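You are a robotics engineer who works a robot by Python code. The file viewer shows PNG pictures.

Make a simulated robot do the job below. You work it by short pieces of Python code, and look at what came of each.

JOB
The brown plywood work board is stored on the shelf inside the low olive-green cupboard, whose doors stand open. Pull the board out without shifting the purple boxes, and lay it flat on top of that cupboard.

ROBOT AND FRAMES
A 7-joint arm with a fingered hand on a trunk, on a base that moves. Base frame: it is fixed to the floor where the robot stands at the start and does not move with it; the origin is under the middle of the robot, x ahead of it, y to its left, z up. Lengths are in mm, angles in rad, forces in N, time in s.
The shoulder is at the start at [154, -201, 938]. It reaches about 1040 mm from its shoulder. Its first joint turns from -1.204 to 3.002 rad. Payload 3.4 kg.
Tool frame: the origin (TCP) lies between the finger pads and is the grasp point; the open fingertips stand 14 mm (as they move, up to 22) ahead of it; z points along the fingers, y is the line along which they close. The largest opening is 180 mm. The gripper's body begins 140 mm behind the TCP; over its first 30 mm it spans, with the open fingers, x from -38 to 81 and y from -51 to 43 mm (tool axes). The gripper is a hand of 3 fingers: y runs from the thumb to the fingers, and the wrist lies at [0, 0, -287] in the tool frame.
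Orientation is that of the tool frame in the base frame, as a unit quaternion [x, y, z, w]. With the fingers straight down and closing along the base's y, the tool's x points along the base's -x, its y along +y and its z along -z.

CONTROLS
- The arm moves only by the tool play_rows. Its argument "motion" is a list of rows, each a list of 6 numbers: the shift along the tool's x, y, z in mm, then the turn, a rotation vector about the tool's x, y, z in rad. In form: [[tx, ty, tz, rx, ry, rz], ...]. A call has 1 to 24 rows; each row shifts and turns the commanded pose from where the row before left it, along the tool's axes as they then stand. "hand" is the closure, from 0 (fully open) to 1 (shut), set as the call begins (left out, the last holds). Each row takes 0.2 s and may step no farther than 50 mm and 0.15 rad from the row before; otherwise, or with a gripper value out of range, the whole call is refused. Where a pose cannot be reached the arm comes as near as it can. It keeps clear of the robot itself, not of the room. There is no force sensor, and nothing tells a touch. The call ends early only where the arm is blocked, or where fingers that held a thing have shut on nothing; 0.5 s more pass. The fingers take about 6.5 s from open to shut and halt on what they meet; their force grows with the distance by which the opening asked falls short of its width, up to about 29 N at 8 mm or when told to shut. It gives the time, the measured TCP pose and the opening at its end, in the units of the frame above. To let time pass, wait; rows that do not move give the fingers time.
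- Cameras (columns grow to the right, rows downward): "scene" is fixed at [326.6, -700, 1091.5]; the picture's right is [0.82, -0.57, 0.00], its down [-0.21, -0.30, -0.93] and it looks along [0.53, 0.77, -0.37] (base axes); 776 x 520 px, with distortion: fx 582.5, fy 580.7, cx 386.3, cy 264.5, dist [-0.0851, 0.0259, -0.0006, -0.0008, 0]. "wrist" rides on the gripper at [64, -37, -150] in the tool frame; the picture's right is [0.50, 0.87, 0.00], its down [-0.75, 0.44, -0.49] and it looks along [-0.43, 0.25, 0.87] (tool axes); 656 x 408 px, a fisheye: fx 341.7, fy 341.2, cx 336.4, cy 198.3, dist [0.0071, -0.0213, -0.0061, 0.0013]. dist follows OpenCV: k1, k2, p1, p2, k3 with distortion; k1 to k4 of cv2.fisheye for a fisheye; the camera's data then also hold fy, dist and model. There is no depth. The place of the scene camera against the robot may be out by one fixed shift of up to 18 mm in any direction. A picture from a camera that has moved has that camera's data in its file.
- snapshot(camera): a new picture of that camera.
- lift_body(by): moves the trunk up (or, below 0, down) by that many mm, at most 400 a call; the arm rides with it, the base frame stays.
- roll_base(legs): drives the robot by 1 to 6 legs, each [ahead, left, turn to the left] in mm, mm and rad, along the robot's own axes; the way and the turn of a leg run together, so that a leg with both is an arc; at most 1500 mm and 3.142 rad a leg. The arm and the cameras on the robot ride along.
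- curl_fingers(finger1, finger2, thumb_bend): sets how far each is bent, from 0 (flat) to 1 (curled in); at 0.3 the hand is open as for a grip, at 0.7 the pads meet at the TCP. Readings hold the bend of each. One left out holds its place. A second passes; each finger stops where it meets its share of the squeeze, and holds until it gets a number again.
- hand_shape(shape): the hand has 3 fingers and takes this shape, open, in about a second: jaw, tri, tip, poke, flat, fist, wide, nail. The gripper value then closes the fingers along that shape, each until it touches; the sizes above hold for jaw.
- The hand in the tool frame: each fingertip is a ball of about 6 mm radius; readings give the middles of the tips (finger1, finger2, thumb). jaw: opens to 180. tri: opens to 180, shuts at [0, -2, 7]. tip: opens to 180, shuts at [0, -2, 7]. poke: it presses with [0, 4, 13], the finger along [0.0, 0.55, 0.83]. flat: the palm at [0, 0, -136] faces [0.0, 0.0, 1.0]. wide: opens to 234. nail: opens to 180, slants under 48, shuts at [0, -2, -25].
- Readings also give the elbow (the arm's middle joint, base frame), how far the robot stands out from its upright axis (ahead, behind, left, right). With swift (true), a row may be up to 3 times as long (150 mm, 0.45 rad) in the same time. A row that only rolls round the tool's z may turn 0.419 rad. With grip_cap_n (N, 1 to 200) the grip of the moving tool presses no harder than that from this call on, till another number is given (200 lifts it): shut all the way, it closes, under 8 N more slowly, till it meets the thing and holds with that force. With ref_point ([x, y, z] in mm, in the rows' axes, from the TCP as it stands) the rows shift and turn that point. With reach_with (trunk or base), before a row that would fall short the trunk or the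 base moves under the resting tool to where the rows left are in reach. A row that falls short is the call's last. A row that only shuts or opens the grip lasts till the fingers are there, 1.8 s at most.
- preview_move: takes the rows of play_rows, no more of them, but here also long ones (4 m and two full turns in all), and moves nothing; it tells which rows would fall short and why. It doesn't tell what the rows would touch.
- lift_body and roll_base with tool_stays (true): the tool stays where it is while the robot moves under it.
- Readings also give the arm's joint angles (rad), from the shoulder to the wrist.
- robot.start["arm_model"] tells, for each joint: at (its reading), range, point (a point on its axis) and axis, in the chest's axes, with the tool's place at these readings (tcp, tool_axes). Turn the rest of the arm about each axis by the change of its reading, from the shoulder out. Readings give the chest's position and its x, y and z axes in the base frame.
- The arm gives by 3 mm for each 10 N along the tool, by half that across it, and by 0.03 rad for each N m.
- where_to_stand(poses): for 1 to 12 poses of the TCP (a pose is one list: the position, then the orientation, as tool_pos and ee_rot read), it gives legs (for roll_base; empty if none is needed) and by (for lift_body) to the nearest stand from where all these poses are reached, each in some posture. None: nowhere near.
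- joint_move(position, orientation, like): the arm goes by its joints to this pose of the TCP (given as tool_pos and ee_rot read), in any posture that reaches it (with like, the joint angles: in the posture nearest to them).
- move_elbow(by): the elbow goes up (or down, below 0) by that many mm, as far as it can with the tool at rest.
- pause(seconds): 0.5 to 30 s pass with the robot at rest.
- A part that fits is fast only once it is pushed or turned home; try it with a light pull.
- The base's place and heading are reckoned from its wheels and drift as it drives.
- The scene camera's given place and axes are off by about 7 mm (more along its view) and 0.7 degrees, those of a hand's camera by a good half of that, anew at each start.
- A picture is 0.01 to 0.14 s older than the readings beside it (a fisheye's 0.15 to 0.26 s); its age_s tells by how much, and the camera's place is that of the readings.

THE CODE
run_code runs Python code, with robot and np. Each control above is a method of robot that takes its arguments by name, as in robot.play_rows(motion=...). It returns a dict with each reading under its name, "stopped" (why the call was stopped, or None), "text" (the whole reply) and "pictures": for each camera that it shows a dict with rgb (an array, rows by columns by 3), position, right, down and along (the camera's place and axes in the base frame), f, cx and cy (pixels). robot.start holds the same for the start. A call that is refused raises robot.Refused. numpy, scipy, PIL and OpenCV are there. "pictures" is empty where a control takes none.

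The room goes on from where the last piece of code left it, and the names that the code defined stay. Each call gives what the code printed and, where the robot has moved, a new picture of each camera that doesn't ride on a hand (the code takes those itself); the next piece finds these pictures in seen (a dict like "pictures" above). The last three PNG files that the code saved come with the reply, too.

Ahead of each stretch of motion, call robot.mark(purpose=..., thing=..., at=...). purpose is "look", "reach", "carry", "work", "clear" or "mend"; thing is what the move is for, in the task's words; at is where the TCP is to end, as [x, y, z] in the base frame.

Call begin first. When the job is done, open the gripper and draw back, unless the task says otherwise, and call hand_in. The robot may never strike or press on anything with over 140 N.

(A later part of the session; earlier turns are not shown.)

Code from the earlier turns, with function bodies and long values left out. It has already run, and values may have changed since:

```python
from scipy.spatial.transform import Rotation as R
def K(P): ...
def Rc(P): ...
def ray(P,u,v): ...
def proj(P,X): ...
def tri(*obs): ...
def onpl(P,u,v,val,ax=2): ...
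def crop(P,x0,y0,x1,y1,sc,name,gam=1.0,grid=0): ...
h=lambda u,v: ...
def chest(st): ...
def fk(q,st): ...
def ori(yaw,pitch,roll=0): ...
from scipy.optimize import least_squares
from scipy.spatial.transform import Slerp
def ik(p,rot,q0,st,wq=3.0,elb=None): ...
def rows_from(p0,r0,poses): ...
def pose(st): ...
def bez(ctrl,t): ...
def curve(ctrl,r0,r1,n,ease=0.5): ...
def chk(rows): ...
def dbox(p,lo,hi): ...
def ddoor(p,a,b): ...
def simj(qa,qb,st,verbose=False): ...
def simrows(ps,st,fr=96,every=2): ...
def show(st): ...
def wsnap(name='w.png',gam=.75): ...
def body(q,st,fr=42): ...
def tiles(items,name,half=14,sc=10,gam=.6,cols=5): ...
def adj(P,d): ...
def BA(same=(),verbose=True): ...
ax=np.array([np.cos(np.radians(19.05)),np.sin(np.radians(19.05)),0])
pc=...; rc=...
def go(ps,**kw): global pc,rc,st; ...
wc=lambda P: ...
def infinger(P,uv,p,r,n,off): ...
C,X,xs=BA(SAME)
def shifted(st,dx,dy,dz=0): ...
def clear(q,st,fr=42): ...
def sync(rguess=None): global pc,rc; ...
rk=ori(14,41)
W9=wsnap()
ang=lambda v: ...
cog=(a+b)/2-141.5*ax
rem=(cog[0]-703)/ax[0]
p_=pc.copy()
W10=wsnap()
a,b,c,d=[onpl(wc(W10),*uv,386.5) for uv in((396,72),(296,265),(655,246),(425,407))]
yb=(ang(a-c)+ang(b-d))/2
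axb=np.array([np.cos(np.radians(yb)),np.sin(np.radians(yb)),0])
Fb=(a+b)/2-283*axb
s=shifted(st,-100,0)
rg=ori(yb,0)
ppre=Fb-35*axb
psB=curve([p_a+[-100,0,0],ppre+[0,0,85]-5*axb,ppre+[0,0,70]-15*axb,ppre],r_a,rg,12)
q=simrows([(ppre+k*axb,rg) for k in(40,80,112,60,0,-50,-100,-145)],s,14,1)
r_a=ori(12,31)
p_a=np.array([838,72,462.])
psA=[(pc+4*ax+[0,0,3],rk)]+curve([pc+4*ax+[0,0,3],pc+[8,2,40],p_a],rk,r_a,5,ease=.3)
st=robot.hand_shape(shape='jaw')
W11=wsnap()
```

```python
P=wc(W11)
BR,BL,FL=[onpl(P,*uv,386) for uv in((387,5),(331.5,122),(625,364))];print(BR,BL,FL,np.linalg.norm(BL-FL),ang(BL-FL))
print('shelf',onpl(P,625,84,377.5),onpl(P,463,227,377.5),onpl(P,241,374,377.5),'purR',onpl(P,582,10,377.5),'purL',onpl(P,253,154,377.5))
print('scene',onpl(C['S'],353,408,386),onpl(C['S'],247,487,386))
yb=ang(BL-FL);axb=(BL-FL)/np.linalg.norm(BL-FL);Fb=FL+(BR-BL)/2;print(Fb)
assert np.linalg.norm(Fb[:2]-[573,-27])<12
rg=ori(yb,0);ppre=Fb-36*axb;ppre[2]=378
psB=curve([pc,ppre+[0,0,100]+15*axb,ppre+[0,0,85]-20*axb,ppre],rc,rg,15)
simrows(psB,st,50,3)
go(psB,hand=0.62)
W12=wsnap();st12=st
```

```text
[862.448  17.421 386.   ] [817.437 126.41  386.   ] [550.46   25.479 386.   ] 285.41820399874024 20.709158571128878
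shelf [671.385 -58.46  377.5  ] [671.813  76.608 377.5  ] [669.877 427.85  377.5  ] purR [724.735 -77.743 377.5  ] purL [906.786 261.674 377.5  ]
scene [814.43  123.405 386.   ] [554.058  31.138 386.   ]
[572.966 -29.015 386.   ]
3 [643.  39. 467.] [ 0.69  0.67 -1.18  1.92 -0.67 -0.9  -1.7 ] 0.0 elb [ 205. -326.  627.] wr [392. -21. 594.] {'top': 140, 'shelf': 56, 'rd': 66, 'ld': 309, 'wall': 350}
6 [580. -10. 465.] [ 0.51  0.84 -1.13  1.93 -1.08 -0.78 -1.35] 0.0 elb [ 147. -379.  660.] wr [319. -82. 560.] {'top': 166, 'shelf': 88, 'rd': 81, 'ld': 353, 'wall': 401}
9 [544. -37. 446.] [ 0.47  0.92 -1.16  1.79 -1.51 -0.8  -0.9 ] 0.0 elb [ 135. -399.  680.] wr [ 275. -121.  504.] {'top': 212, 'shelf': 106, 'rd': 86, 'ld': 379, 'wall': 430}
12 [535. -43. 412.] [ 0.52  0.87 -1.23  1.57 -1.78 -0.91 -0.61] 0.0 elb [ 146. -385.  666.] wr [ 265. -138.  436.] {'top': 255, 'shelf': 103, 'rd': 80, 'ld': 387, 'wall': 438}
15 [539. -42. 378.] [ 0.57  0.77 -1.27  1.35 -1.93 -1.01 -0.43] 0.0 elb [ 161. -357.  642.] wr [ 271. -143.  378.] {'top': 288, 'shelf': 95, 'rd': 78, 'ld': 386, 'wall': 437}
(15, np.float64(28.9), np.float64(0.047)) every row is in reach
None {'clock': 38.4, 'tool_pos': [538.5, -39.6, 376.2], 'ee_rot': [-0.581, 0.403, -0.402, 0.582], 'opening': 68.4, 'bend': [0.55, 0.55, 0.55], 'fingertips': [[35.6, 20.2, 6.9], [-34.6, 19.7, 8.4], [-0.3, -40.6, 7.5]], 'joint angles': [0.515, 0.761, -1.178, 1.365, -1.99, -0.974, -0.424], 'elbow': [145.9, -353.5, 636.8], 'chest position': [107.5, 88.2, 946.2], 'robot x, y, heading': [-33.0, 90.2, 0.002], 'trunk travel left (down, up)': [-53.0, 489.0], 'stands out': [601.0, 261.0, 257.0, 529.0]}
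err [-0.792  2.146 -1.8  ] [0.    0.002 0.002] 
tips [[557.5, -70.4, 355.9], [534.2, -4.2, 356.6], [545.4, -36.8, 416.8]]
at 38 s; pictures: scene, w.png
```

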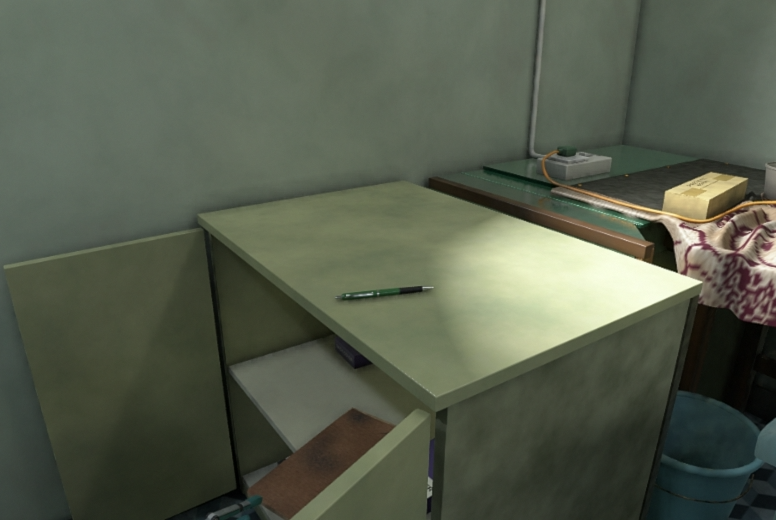

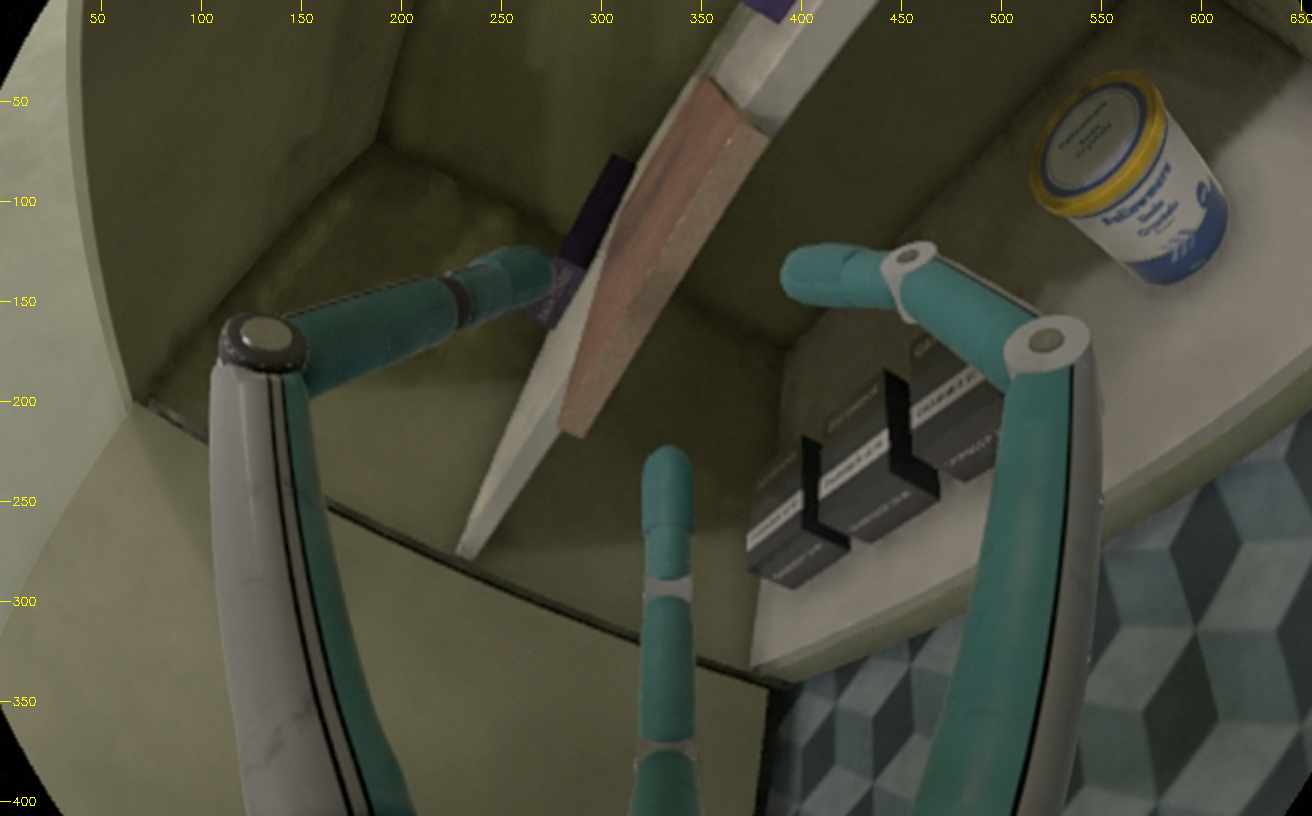

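```python
P=wc(W12)
def onplane(P,uv,p,n):
    o,d=ray(P,*uv);return o+d*((p-o)@n)/(d@n)
for nm,uv in(('FR top',(369.5,58.5)),('FR bot',(384,67)),('FL top',(279,213.5)),('FL bot',(290,219))): print(nm,onplane(P,uv,Fb,axb))
print('shelf',[onpl(P,*uv,670,0).round(1) for uv in((420,0),(439,0),(227,275),(235,280))])
print('BR',tri((P,353,36),(wc(W11),387,5)),'FL',tri((P,279,213.5),(wc(W11),625,364)))
crop(W12,250,20,420,240,5,'a.png',.7,10)
```

```text
FR top [592.378 -80.364 390.438]
FR bot [592.421 -80.477 381.126]
FL top [552.145  26.057 389.234]
FL bot [552.081  26.228 380.968]
shelf [array([ 670. , -109.6,  374.3]), array([ 670. , -117.9,  363.4]), array([670. , 425.4, 381.7]), array([670. , 431.5, 364.2])]
BR (array([860.45 ,  17.647, 387.188]), [0.4, 0.4]) FL (array([551.454,  25.057, 389.366]), [0.0, 0.0])
at 38 s; pictures: a.png
```

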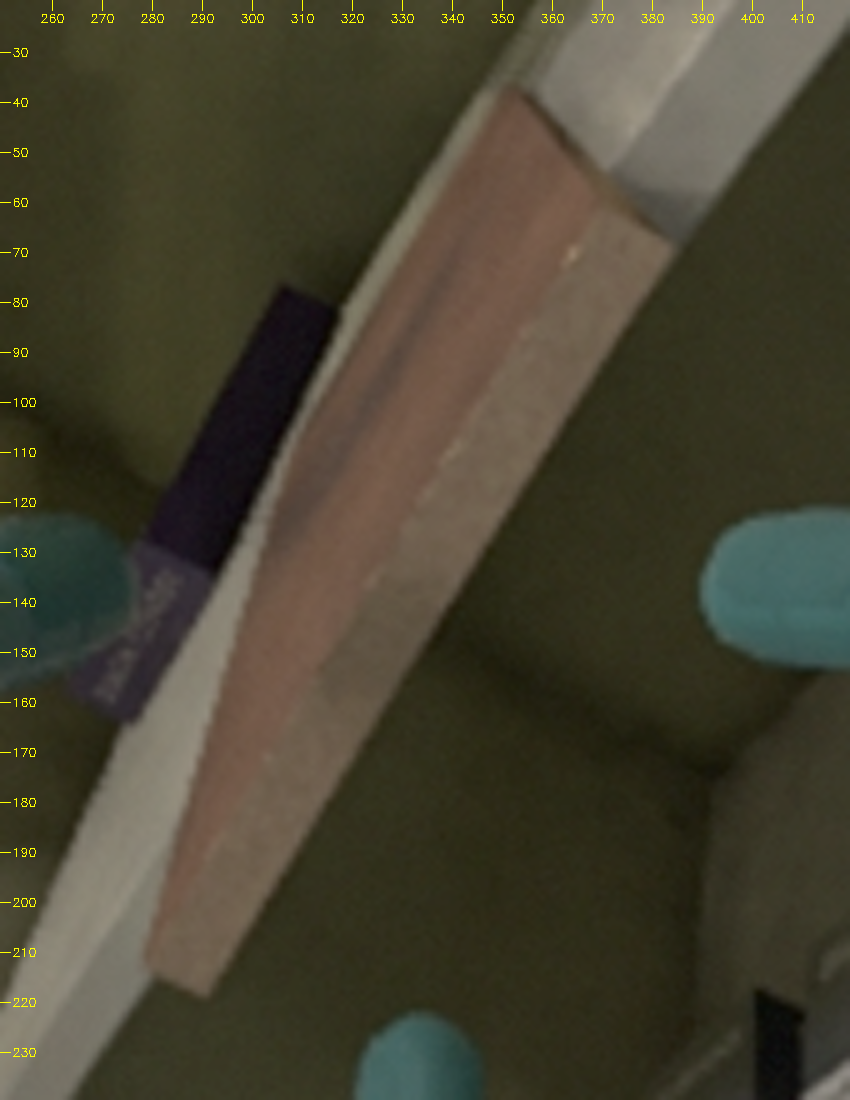

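```python
pg=np.array([572.4,-28.0,0])+77*axb;pg[2]=382.3
robot.mark(purpose='reach',thing='brown plywood work board',at=pg.tolist())
go(curve([pc,pg],rg,rg,9,ease=.9),hand=0.78)
W13=wsnap('w1.png')
assert np.linalg.norm(pose(st)[0]-pc)<4
go([(pc,rc)]*4,hand=1.0)
W14=wsnap()
```

```text
(9, np.float64(18.1), np.float64(0.0)) every row is in reach
None {'clock': 40.8, 'tool_pos': [644.7, 0.1, 381.5], 'ee_rot': [-0.581, 0.404, -0.403, 0.581], 'opening': 38.6, 'bend': [0.61, 0.61, 0.61], 'fingertips': [[22.0, 13.2, 6.8], [-23.2, 12.9, 8.6], [0.0, -25.7, 7.7]], 'joint angles': [0.684, 0.625, -1.15, 1.23, -1.979, -0.82, -0.398], 'elbow': [205.1, -311.1, 620.1], 'chest position': [108.0, 88.5, 946.1], 'robot x, y, heading': [-33.0, 90.2, 0.002], 'trunk travel left (down, up)': [-53.0, 489.0], 'stands out': [702.0, 261.0, 257.0, 488.0]}
err [ 0.275  0.871 -0.8  ] [-0.001  0.005  0.001] 
tips [[658.7, -18.1, 368.3], [644.6, 24.9, 368.6], [651.9, 2.8, 407.2]]
(4, np.float64(0.0), np.float64(0.0)) every row is in reach
None {'clock': 43.1, 'tool_pos': [644.6, 0.6, 381.2], 'ee_rot': [-0.581, 0.404, -0.401, 0.582], 'opening': 9.3, 'bend': [0.7, 0.71, 0.67], 'fingertips': [[5.9, 5.6, 4.5], [-1.0, 5.4, 6.1], [0.9, -9.9, 6.1]], 'joint angles': [0.684, 0.625, -1.15, 1.232, -1.979, -0.819, -0.398], 'elbow': [205.1, -311.1, 620.1], 'chest position': [107.3, 86.9, 946.2], 'robot x, y, heading': [-33.1, 90.2, 0.002], 'trunk travel left (down, up)': [-53.0, 489.0], 'stands out': [693.0, 261.0, 257.0, 487.0]}
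err [ 0.175  1.371 -1.1  ] [-0.001  0.002  0.004] 
tips [[650.9, -3.3, 375.6], [649.9, 3.7, 375.8], [650.7, 1.9, 391.1]]
at 43 s; pictures: scene, w1.png, w.png
```

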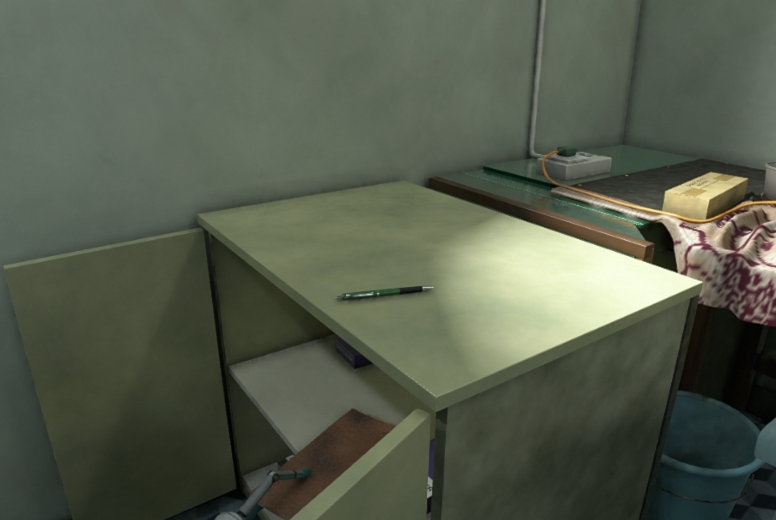

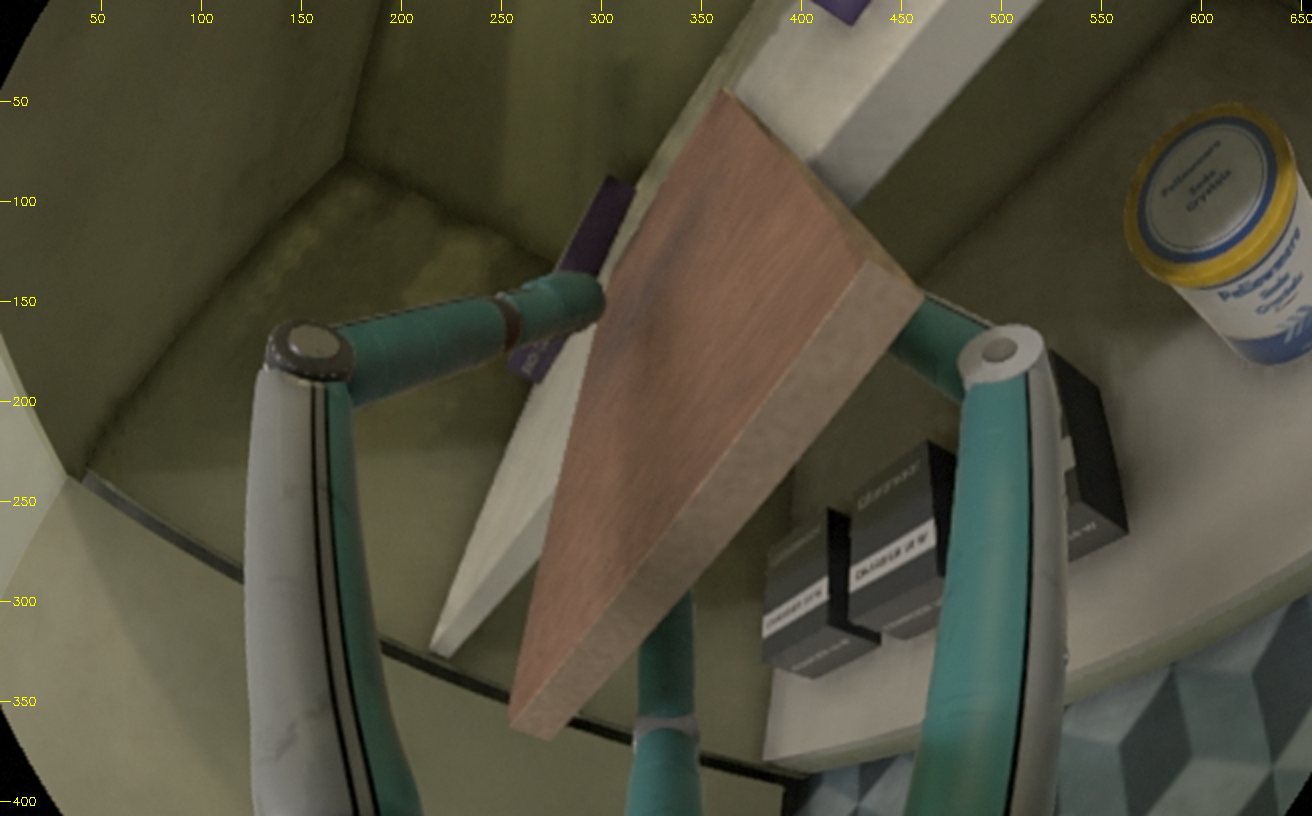

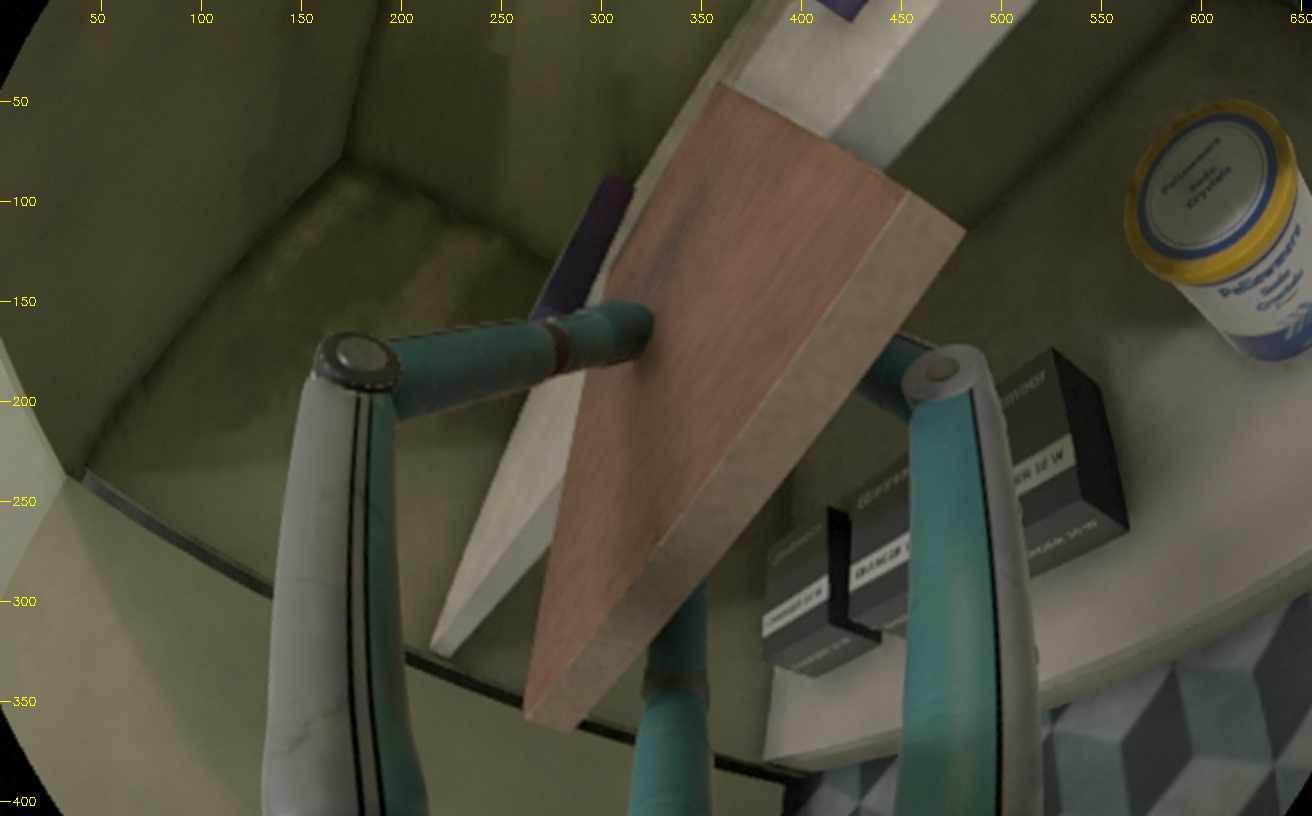

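```python
BM={'FRt':[58.5,-4.5,0],'FRb':[58.5,4.5,0],'FLt':[-58.5,-4.5,0],'FLb':[-58.5,4.5,0],'BRt':[58.5,-4.5,285],'BLt':[-58.5,-4.5,285],'BRb':[58.5,4.5,285],'BLb':[-58.5,4.5,285]}
def fitb(obs,st,x0=(0,-3,-77,0,0,0)):
    p,r=pose(st)
    def Wd(x,n): return p+r.apply(x[:3]+R.from_rotvec(x[3:]).apply(BM[n]))
    res=least_squares(lambda x:np.concatenate([proj(P,Wd(x,n))[0]-uv for P,n,uv in obs]),np.array(x0,float),x_scale=[1,1,1,.01,.01,.01])
    print('in tool',res.x[:3].round(1),np.degrees(res.x[3:]).round(1),'rms',np.sqrt(np.mean(res.fun**2)).round(2));print({n:Wd(res.x,n).round(1).tolist() for n in('FRb','FLb','BRb','BLb')})
    return res.x
P=wc(W14);fitb([(P,'FRt',(453,95)),(P,'FRb',(482.5,115)),(P,'FLt',(261,357)),(P,'FLb',(285,365.5)),(P,'BRt',(359,40)),(P,'BLt',(304,134))],st)
robot.mark(purpose='carry',thing='brown plywood work board',at=[620,100,742])
go([(pc+[0,0,z]-k*axb,rg) for z,k in((3,0),(8,1),(14,4),(19,8),(22,12))])
W15=wsnap()
```

```text
in tool [  7.1  -0.9 -75. ] [ 0.5 -1.3 -0.3] rms 1.2
{'FRb': [598.8, -86.7, 377.8], 'FLb': [555.2, 21.9, 377.6], 'BRb': [863.2, 19.5, 380.2], 'BLb': [819.6, 128.1, 380.0]}
(5, np.float64(6.7), np.float64(0.0)) every row is in reach
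None {'clock': 44.5, 'tool_pos': [634.6, -5.3, 404.7], 'ee_rot': [0.583, -0.403, 0.401, -0.581], 'opening': 9.4, 'bend': [0.7, 0.71, 0.67], 'fingertips': [[7.3, 4.2, 5.2], [-0.4, 5.8, 5.3], [0.9, -9.9, 6.1]], 'joint angles': [0.649, 0.677, -1.127, 1.342, -1.936, -0.798, -0.464], 'elbow': [192.1, -328.2, 630.1], 'chest position': [107.3, 86.8, 946.2], 'robot x, y, heading': [-33.0, 90.2, 0.002], 'trunk travel left (down, up)': [-53.0, 489.0], 'stands out': [683.0, 261.0, 257.0, 506.0]}
err [ 1.4   -0.286  0.4  ] [-0.004 -0.     0.001] 
tips [[642.0, -10.3, 400.5], [639.4, -3.1, 398.9], [640.7, -4.0, 414.6]]
at 45 s; pictures: scene, w.png
```

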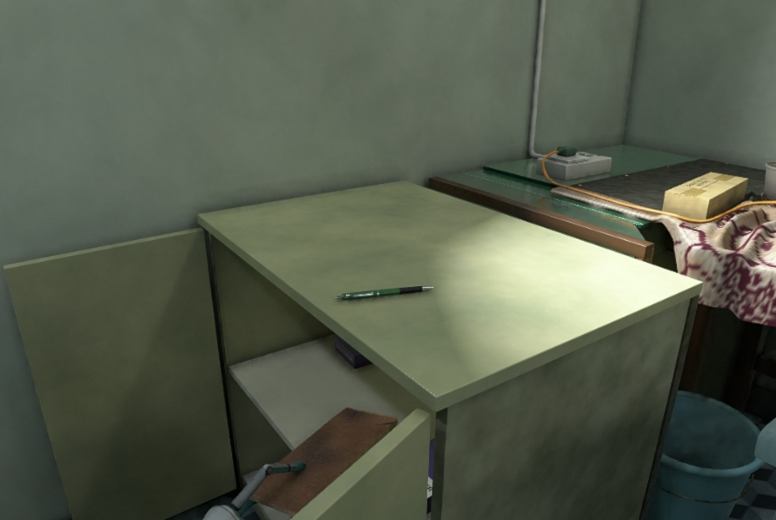

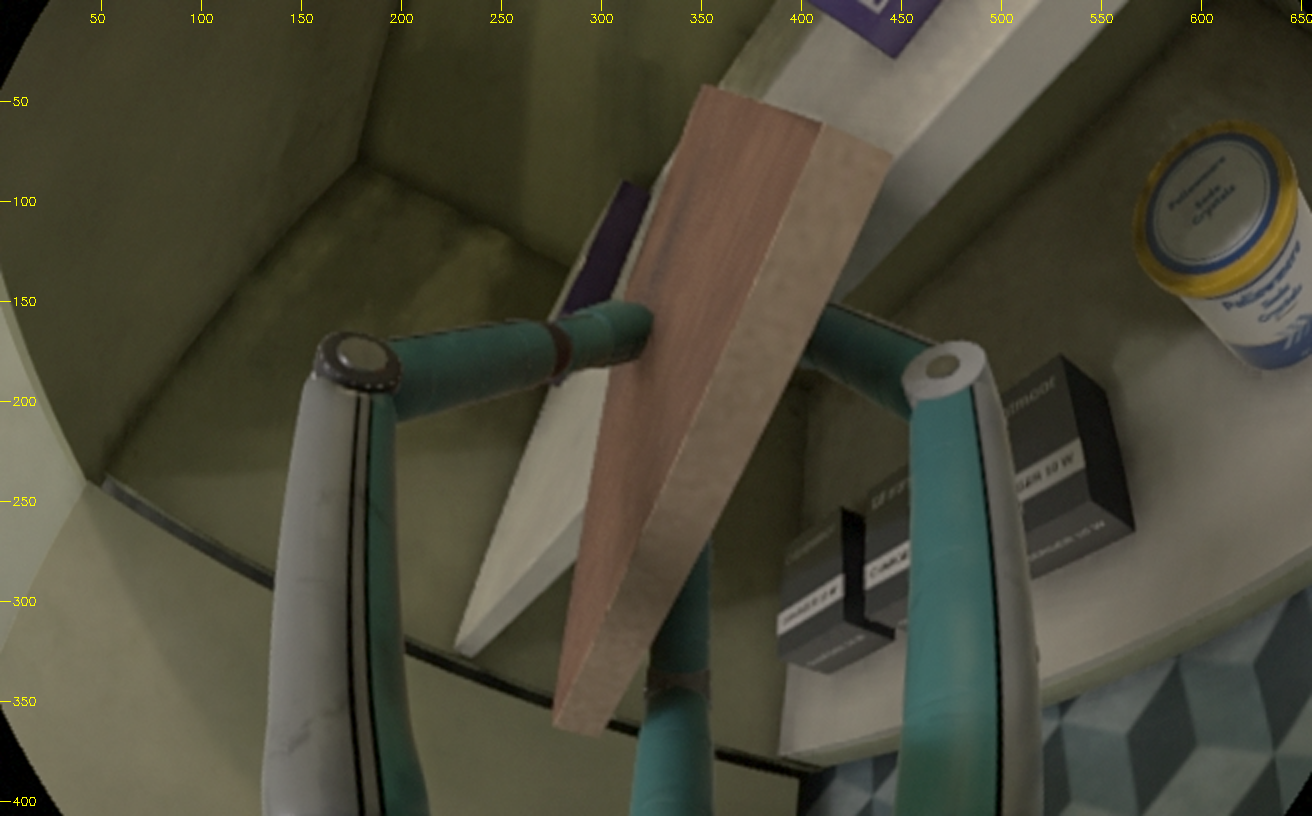

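```python
P=wc(W15);xb=fitb([(P,'FRt',(411,60.5)),(P,'FRb',(446,77)),(P,'FLt',(275.5,361.5)),(P,'FLb',(300.5,368)),(P,'BRt',(351,41.5))],st)
st=robot.pause(seconds=1.0);show(st);W16=wsnap()
```

```text
in tool [  7.8  -2.8 -75. ] [-0.6 -2.3 -9.4] rms 0.98
{'FRb': [590.1, -92.9, 412.8], 'FLb': [544.8, 13.3, 393.8], 'BRb': [852.5, 18.2, 407.6], 'BLb': [807.2, 124.4, 388.6]}
None {'clock': 45.5, 'tool_pos': [634.3, -5.4, 404.9], 'ee_rot': [0.582, -0.403, 0.401, -0.581], 'opening': 9.4, 'bend': [0.7, 0.71, 0.67], 'fingertips': [[7.3, 4.2, 5.2], [-0.4, 5.8, 5.3], [0.9, -9.9, 6.1]], 'joint angles': [0.649, 0.677, -1.127, 1.342, -1.937, -0.798, -0.464], 'elbow': [192.1, -328.2, 630.1], 'chest position': [107.3, 86.8, 946.2], 'robot x, y, heading': [-33.1, 90.2, 0.002], 'trunk travel left (down, up)': [-53.0, 489.0], 'stands out': [683.0, 261.0, 257.0, 506.0]}
at 46 s; pictures: scene, w.png
```

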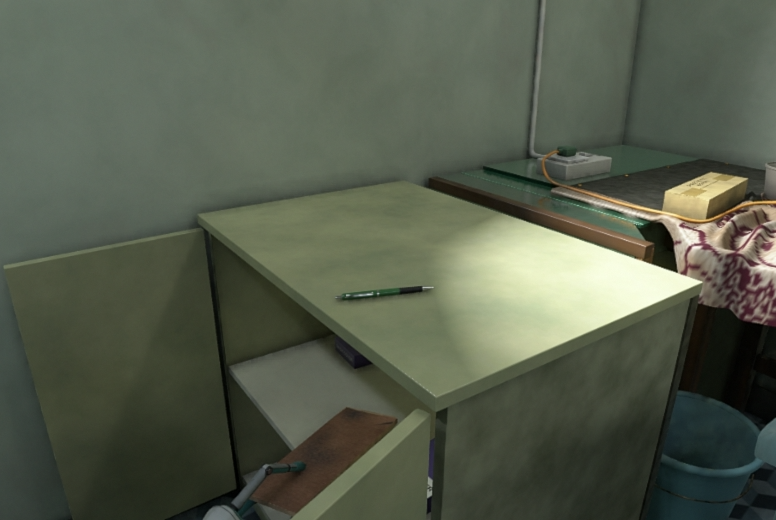

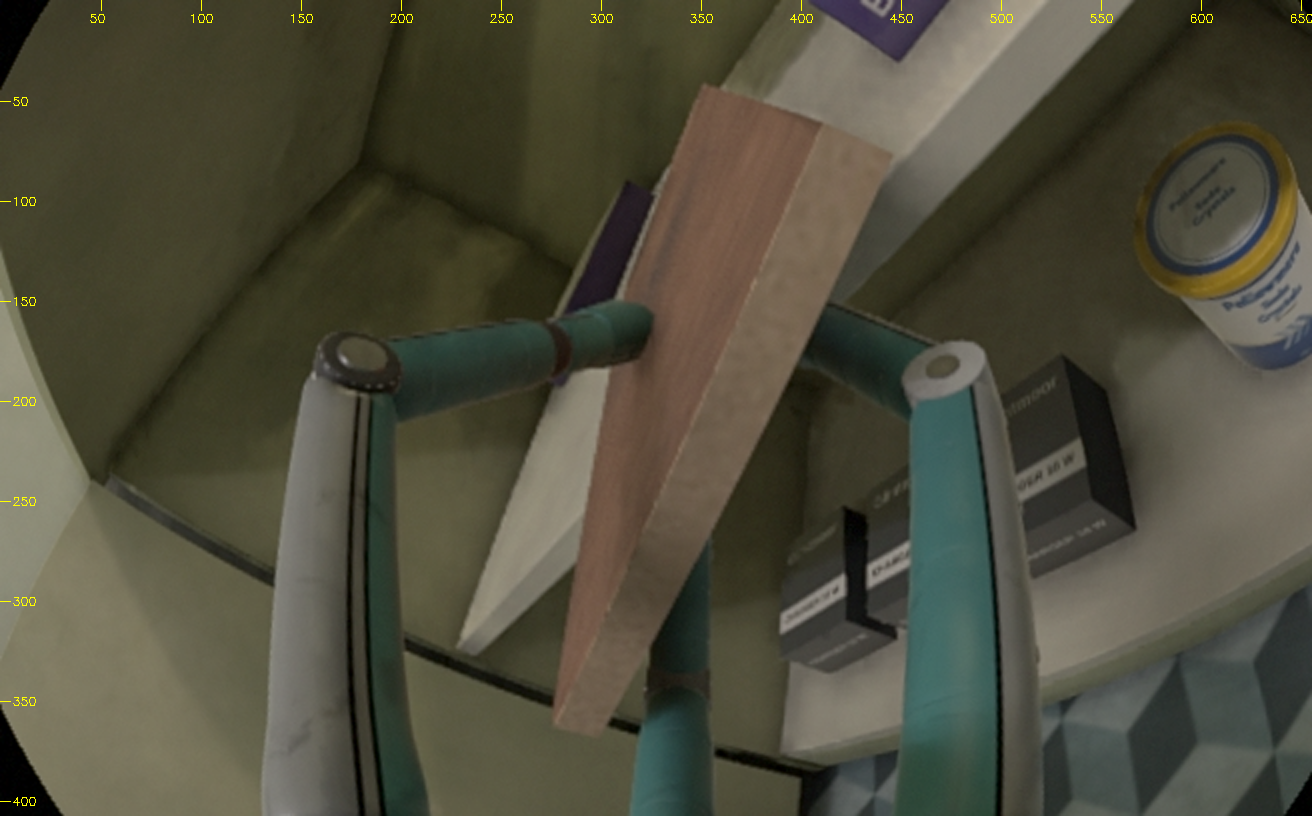

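```python
Rb=R.from_rotvec(xb[3:])
rl=ori(21,-0.5)*Rb.inv()
pout=np.array([388,-62,445.])
ps=curve([pc,pc+[-90,-15,22],pout],rc,rl,14,ease=.9)
sl=Slerp([0,1],R.concatenate([rc,rl]));ps=[(p,sl(min(1,(i+1)/7))) for i,(p,r) in enumerate(ps)]
simrows(ps,st,12,3)
def corners(p,r): return np.array([p+r.apply(xb[:3]+Rb.apply(BM[n])) for n in('FRb','FLb','BRb','BLb')])
for p,r in ps[::3]+ps[-1:]: print(corners(p,r).round().tolist())
go(ps);W17=wsnap()
```

```text
3 [609.  -9. 410.] [ 0.61  0.7  -1.13  1.38 -1.92 -0.84 -0.43] 0.0 elb [ 176. -337.  627.] wr [ 339. -107.  408.] {'top': 228, 'shelf': 44, 'rd': 78, 'ld': 357, 'wall': 401}
6 [551. -21. 421.] [ 0.5   0.76 -1.13  1.5  -1.91 -0.92 -0.42] 0.0 elb [ 142. -358.  639.] wr [ 280. -115.  417.] {'top': 245, 'shelf': 101, 'rd': 95, 'ld': 360, 'wall': 409}
9 [475. -39. 434.] [ 0.37  0.85 -1.15  1.61 -1.92 -1.04 -0.44] 0.0 elb [ 105. -384.  662.] wr [ 203. -131.  429.] {'top': 286, 'shelf': 178, 'rd': 120, 'ld': 370, 'wall': 426}
12 [408. -57. 443.] [ 0.26  0.92 -1.19  1.66 -1.96 -1.16 -0.45] 0.0 elb [  78. -402.  684.] wr [ 136. -149.  438.] {'top': 333, 'shelf': 245, 'rd': 141, 'ld': 381, 'wall': 444}
14 [388. -62. 445.] [ 0.23  0.94 -1.2   1.67 -1.98 -1.19 -0.45] 0.0 elb [  71. -406.  690.] wr [ 116. -154.  440.] {'top': 348, 'shelf': 265, 'rd': 147, 'ld': 385, 'wall': 449}
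[[585.0, -93.0, 411.0], [540.0, 14.0, 395.0], [848.0, 17.0, 408.0], [803.0, 123.0, 392.0]]
[[547.0, -99.0, 414.0], [504.0, 9.0, 406.0], [812.0, 7.0, 414.0], [768.0, 115.0, 406.0]]
[[479.0, -113.0, 421.0], [438.0, -4.0, 421.0], [746.0, -11.0, 424.0], [704.0, 98.0, 424.0]]
[[402.0, -132.0, 433.0], [360.0, -23.0, 433.0], [668.0, -30.0, 435.0], [626.0, 79.0, 435.0]]
[[347.0, -147.0, 440.0], [305.0, -37.0, 440.0], [613.0, -44.0, 442.0], [571.0, 65.0, 442.0]]
[[341.0, -148.0, 441.0], [299.0, -39.0, 441.0], [607.0, -46.0, 443.0], [565.0, 63.0, 443.0]]
(14, np.float64(27.3), np.float64(0.024)) every row is in reach
None {'clock': 48.7, 'tool_pos': [387.9, -61.3, 445.9], 'ee_rot': [-0.534, 0.456, -0.368, 0.61], 'opening': 9.5, 'bend': [0.7, 0.71, 0.67], 'fingertips': [[6.4, 4.3, 5.2], [-0.4, 5.8, 5.3], [0.9, -9.9, 6.1]], 'joint angles': [0.241, 0.946, -1.223, 1.682, -1.96, -1.21, -0.469], 'elbow': [74.4, -404.7, 691.5], 'chest position': [106.3, 86.1, 946.3], 'robot x, y, heading': [-33.1, 90.2, 0.002], 'trunk travel left (down, up)': [-53.0, 489.0], 'stands out': [503.0, 261.0, 257.0, 579.0]}
err [-0.1  0.7  0.9] [-0.001  0.005 -0.001] 
tips [[394.7, -65.0, 440.7], [392.6, -58.3, 440.3], [394.3, -61.8, 455.6]]
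at 49 s; pictures: scene, w.png
```

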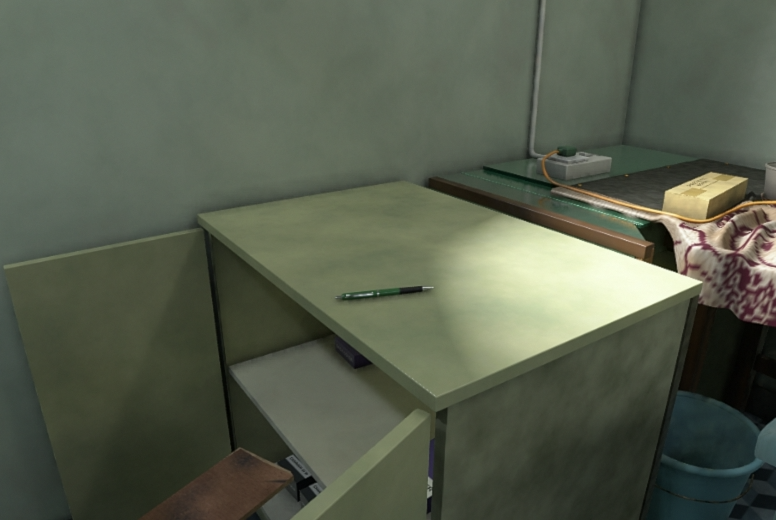

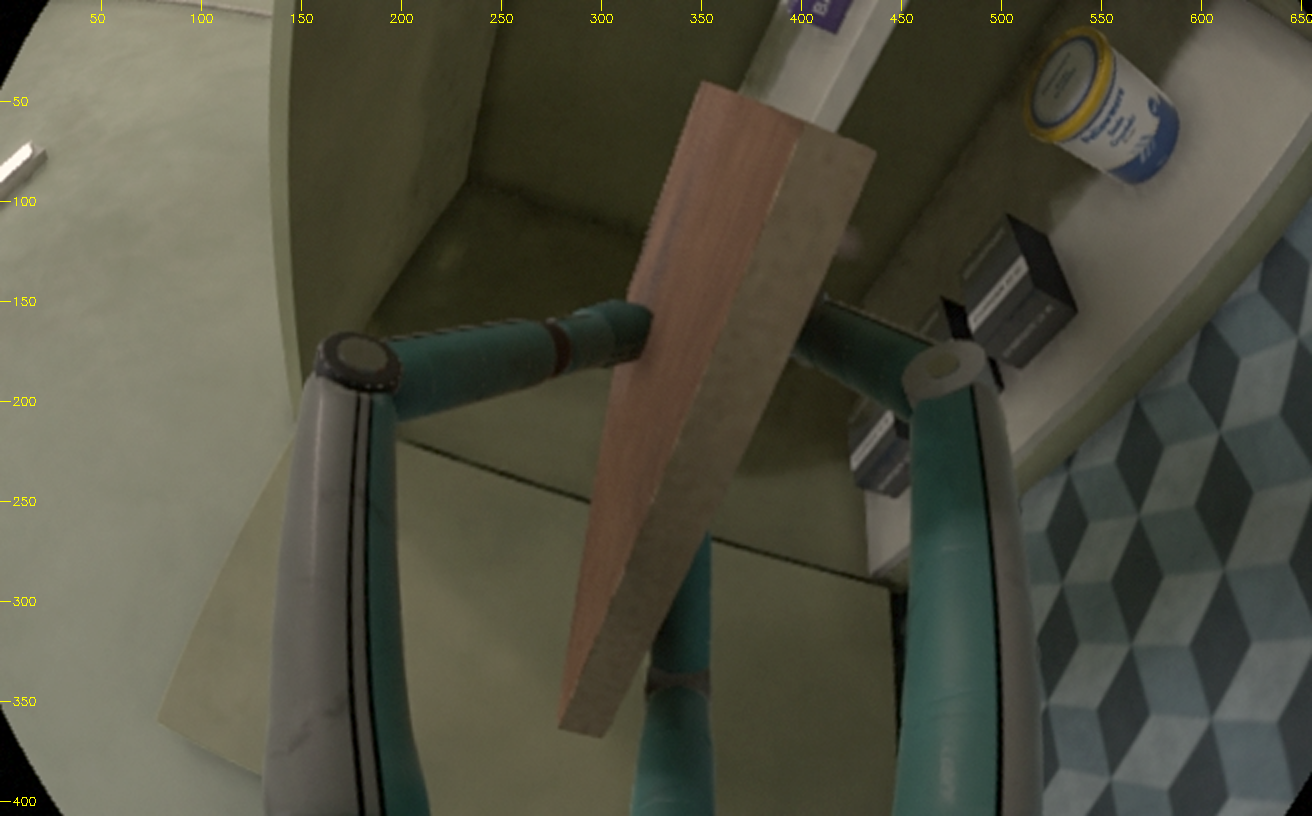

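```python
P=wc(W17);xb=fitb([(P,'FRt',(402,59.5)),(P,'FRb',(438,75.5)),(P,'FLt',(278,363.5)),(P,'FLb',(301.5,369)),(P,'BRt',(350,40))],st)
print('scene',onpl(C['S'],294,474,452),onpl(C['S'],241,448,450))
st=robot.lift_body(by=345);show(st);sync();W18=wsnap();st18=st
```

```text
in tool [  9.1  -5.2 -75. ] [ -0.6  -2.1 -11.1] rms 0.69
{'FRb': [340.4, -149.2, 445.7], 'FLb': [299.4, -39.7, 442.2], 'BRb': [607.3, -49.3, 447.4], 'BLb': [566.3, 60.2, 443.9]}
scene [604.015 -52.136 452.   ] [559.003  52.989 450.   ]
None {'clock': 53.3, 'tool_pos': [387.9, -61.6, 789.1], 'ee_rot': [-0.535, 0.454, -0.367, 0.61], 'opening': 9.5, 'bend': [0.7, 0.71, 0.67], 'fingertips': [[6.4, 4.3, 5.2], [1.2, 6.4, 6.4], [0.9, -9.9, 6.1]], 'joint angles': [-0.068, 0.867, -1.068, 1.581, -1.944, -0.958, -0.367], 'elbow': [-16.8, -383.0, 1021.9], 'chest position': [-26.9, 85.4, 1292.0], 'robot x, y, heading': [-33.1, 90.2, 0.002], 'trunk travel left (down, up)': [-398.0, 144.0], 'stands out': [438.0, 262.0, 257.0, 564.0]}
sync [387.519 -61.619 790.298] 3.9 meas-cmd [ 0.381  0.019 -1.198] [-0.002  0.001 -0.003]
at 53 s; pictures: scene, w.png
```

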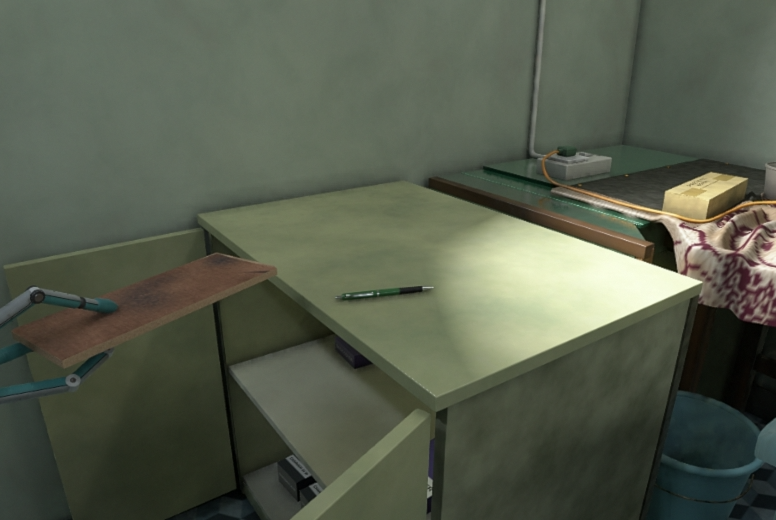

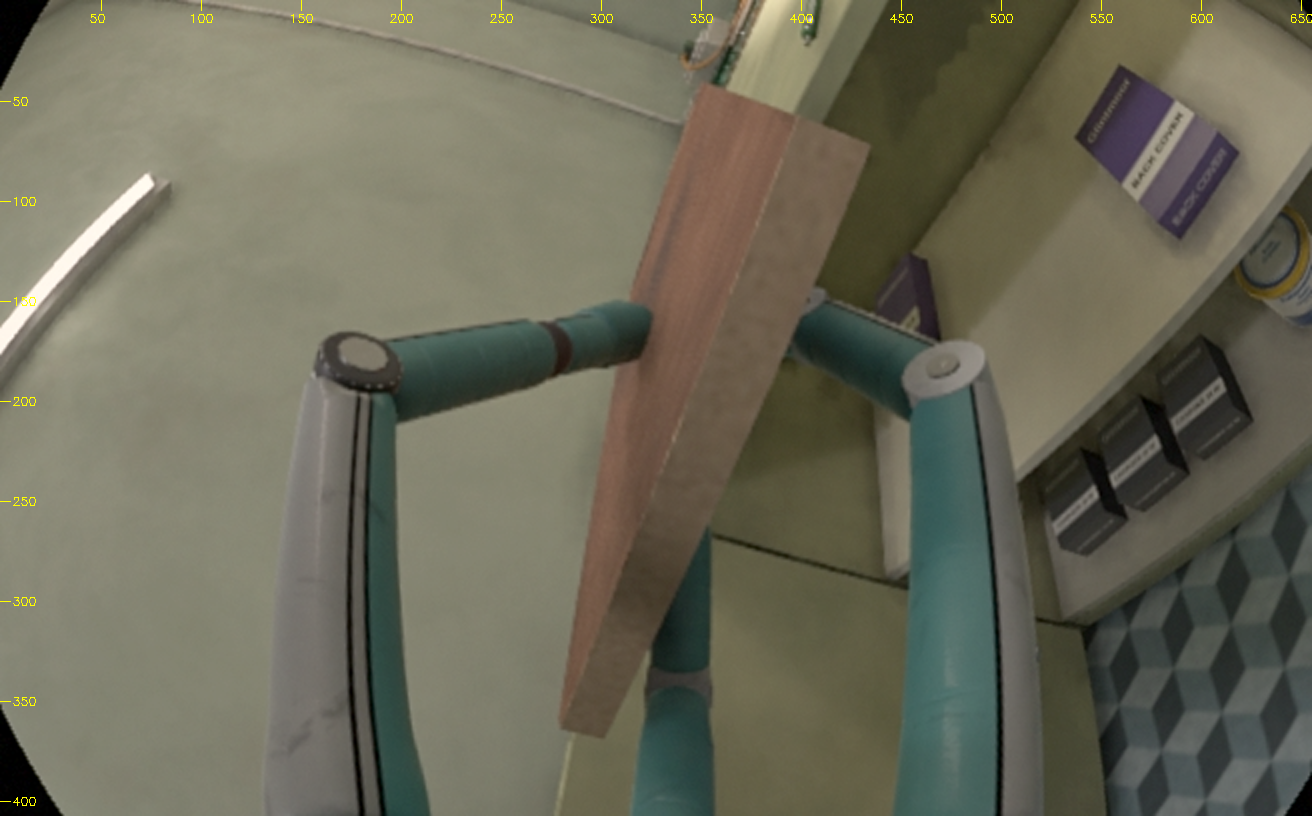

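```python
P=wc(W18);S18=seen['scene']
xb=fitb([(P,'FRt',(398.5,57)),(P,'FRb',(434.5,72.5)),(P,'FLt',(279,363.5)),(P,'FLb',(302,369)),(P,'BRt',(351,40.5))],st);Rb=R.from_rotvec(xb[3:])
p_,r_=pose(st)
cs={n:p_+r_.apply(xb[:3]+Rb.apply(BM[n])) for n in('FRt','FLt','BRt','BLt')}
tiles([(S18,*proj(C['S'],v)[0],n) for n,v in cs.items()]+[(S18,*proj(C['S'],p_+r_.apply(st['fingertips'][2]))[0],'thumb')],'a.png')
print('top edge',[onpl(P,*uv,648,0).round(1) for uv in((398,57),(427,0),(412,59),(445,0))],'purR',onpl(P,589.5,119,379))
rp=ori(11,0)*Rb.inv();pov=np.array([619,85,757.])
ps=curve([pc,[480,40,800],[590,80,785],pov],rc,rp,15,ease=.9)
simrows(ps,st,12,3)
for p,r in ps[::3]+ps[-1:]: print(corners(p,r).round().tolist())
robot.mark(purpose='carry',thing='brown plywood work board',at=[619,85,740])
go(ps);W19=wsnap();st19=st
```

```text
in tool [  8.   -5.3 -75.9] [ -1.   -2.1 -11.6] rms 0.54
{'FRb': [339.6, -149.0, 789.9], 'FLb': [298.1, -39.7, 785.1], 'BRb': [606.0, -47.8, 789.9], 'BLb': [564.5, 61.5, 785.1]}
top edge [array([648. , -34.3, 738.8]), array([ 648. , -113.2,  739.3]), array([648. , -39.2, 722.7]), array([ 648. , -122.6,  721.7])] purR [729.218 -74.712 379.   ]
3 [420. -29. 793.] [-0.02  0.78 -1.05  1.57 -1.9  -0.89 -0.44] 0.0 elb [  -6. -364.  995.] wr [ 146. -116.  788.] {'top': 209, 'shelf': 445, 'rd': 264, 'ld': 355, 'wall': 415}
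6 [489.  25. 792.] [ 0.08  0.59 -1.02  1.45 -1.83 -0.8  -0.54] 0.0 elb [  27. -305.  956.] wr [211. -50. 787.] {'top': 142, 'shelf': 407, 'rd': 291, 'ld': 304, 'wall': 357}
9 [561.  65. 781.] [ 0.2   0.41 -1.    1.25 -1.82 -0.76 -0.55] 0.0 elb [  74. -241.  935.] wr [281.   4. 777.] {'top': 71, 'shelf': 367, 'rd': 282, 'ld': 266, 'wall': 313}
12 [606.  82. 766.] [ 0.29  0.29 -1.    1.05 -1.84 -0.77 -0.49] 0.0 elb [ 108. -197.  932.] wr [323.  32. 762.] {'top': 25, 'shelf': 337, 'rd': 287, 'ld': 250, 'wall': 293}
15 [619.  85. 757.] [ 0.32  0.24 -1.01  0.96 -1.85 -0.79 -0.45] 0.0 elb [ 120. -180.  933.] wr [335.  41. 753.] {'top': 10, 'shelf': 325, 'rd': 293, 'ld': 247, 'wall': 289}
[[344.0, -143.0, 791.0], [303.0, -34.0, 787.0], [611.0, -43.0, 792.0], [569.0, 66.0, 787.0]]
[[389.0, -97.0, 793.0], [351.0, 13.0, 790.0], [658.0, -4.0, 794.0], [620.0, 106.0, 790.0]]
[[460.0, -43.0, 789.0], [427.0, 70.0, 786.0], [733.0, 38.0, 789.0], [700.0, 150.0, 787.0]]
[[522.0, -8.0, 775.0], [494.0, 106.0, 774.0], [799.0, 59.0, 775.0], [771.0, 173.0, 774.0]]
[[552.0, 5.0, 760.0], [528.0, 120.0, 760.0], [831.0, 62.0, 760.0], [807.0, 177.0, 760.0]]
[[557.0, 7.0, 755.0], [534.0, 122.0, 755.0], [836.0, 62.0, 755.0], [814.0, 176.0, 755.0]]
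(15, np.float64(31.0), np.float64(0.017)) every row is in reach
None {'clock': 57.0, 'tool_pos': [619.2, 85.4, 755.1], 'ee_rot': [-0.485, 0.508, -0.406, 0.584], 'opening': 9.5, 'bend': [0.7, 0.71, 0.67], 'fingertips': [[6.4, 4.3, 5.2], [1.2, 6.4, 6.4], [0.9, -9.9, 6.1]], 'joint angles': [0.311, 0.25, -0.997, 0.974, -1.859, -0.787, -0.456], 'elbow': [119.0, -177.9, 934.3], 'chest position': [-25.6, 88.1, 1292.3], 'robot x, y, heading': [-33.0, 90.2, 0.002], 'trunk travel left (down, up)': [-398.0, 144.0], 'stands out': [668.0, 261.0, 257.0, 359.0]}
err [ 0.2  0.4 -1.9] [-0.    -0.001 -0.002] 
tips [[625.2, 80.9, 749.7], [625.6, 86.5, 748.7], [625.5, 83.5, 764.7]]
at 57 s; pictures: scene, a.png, w.png
```

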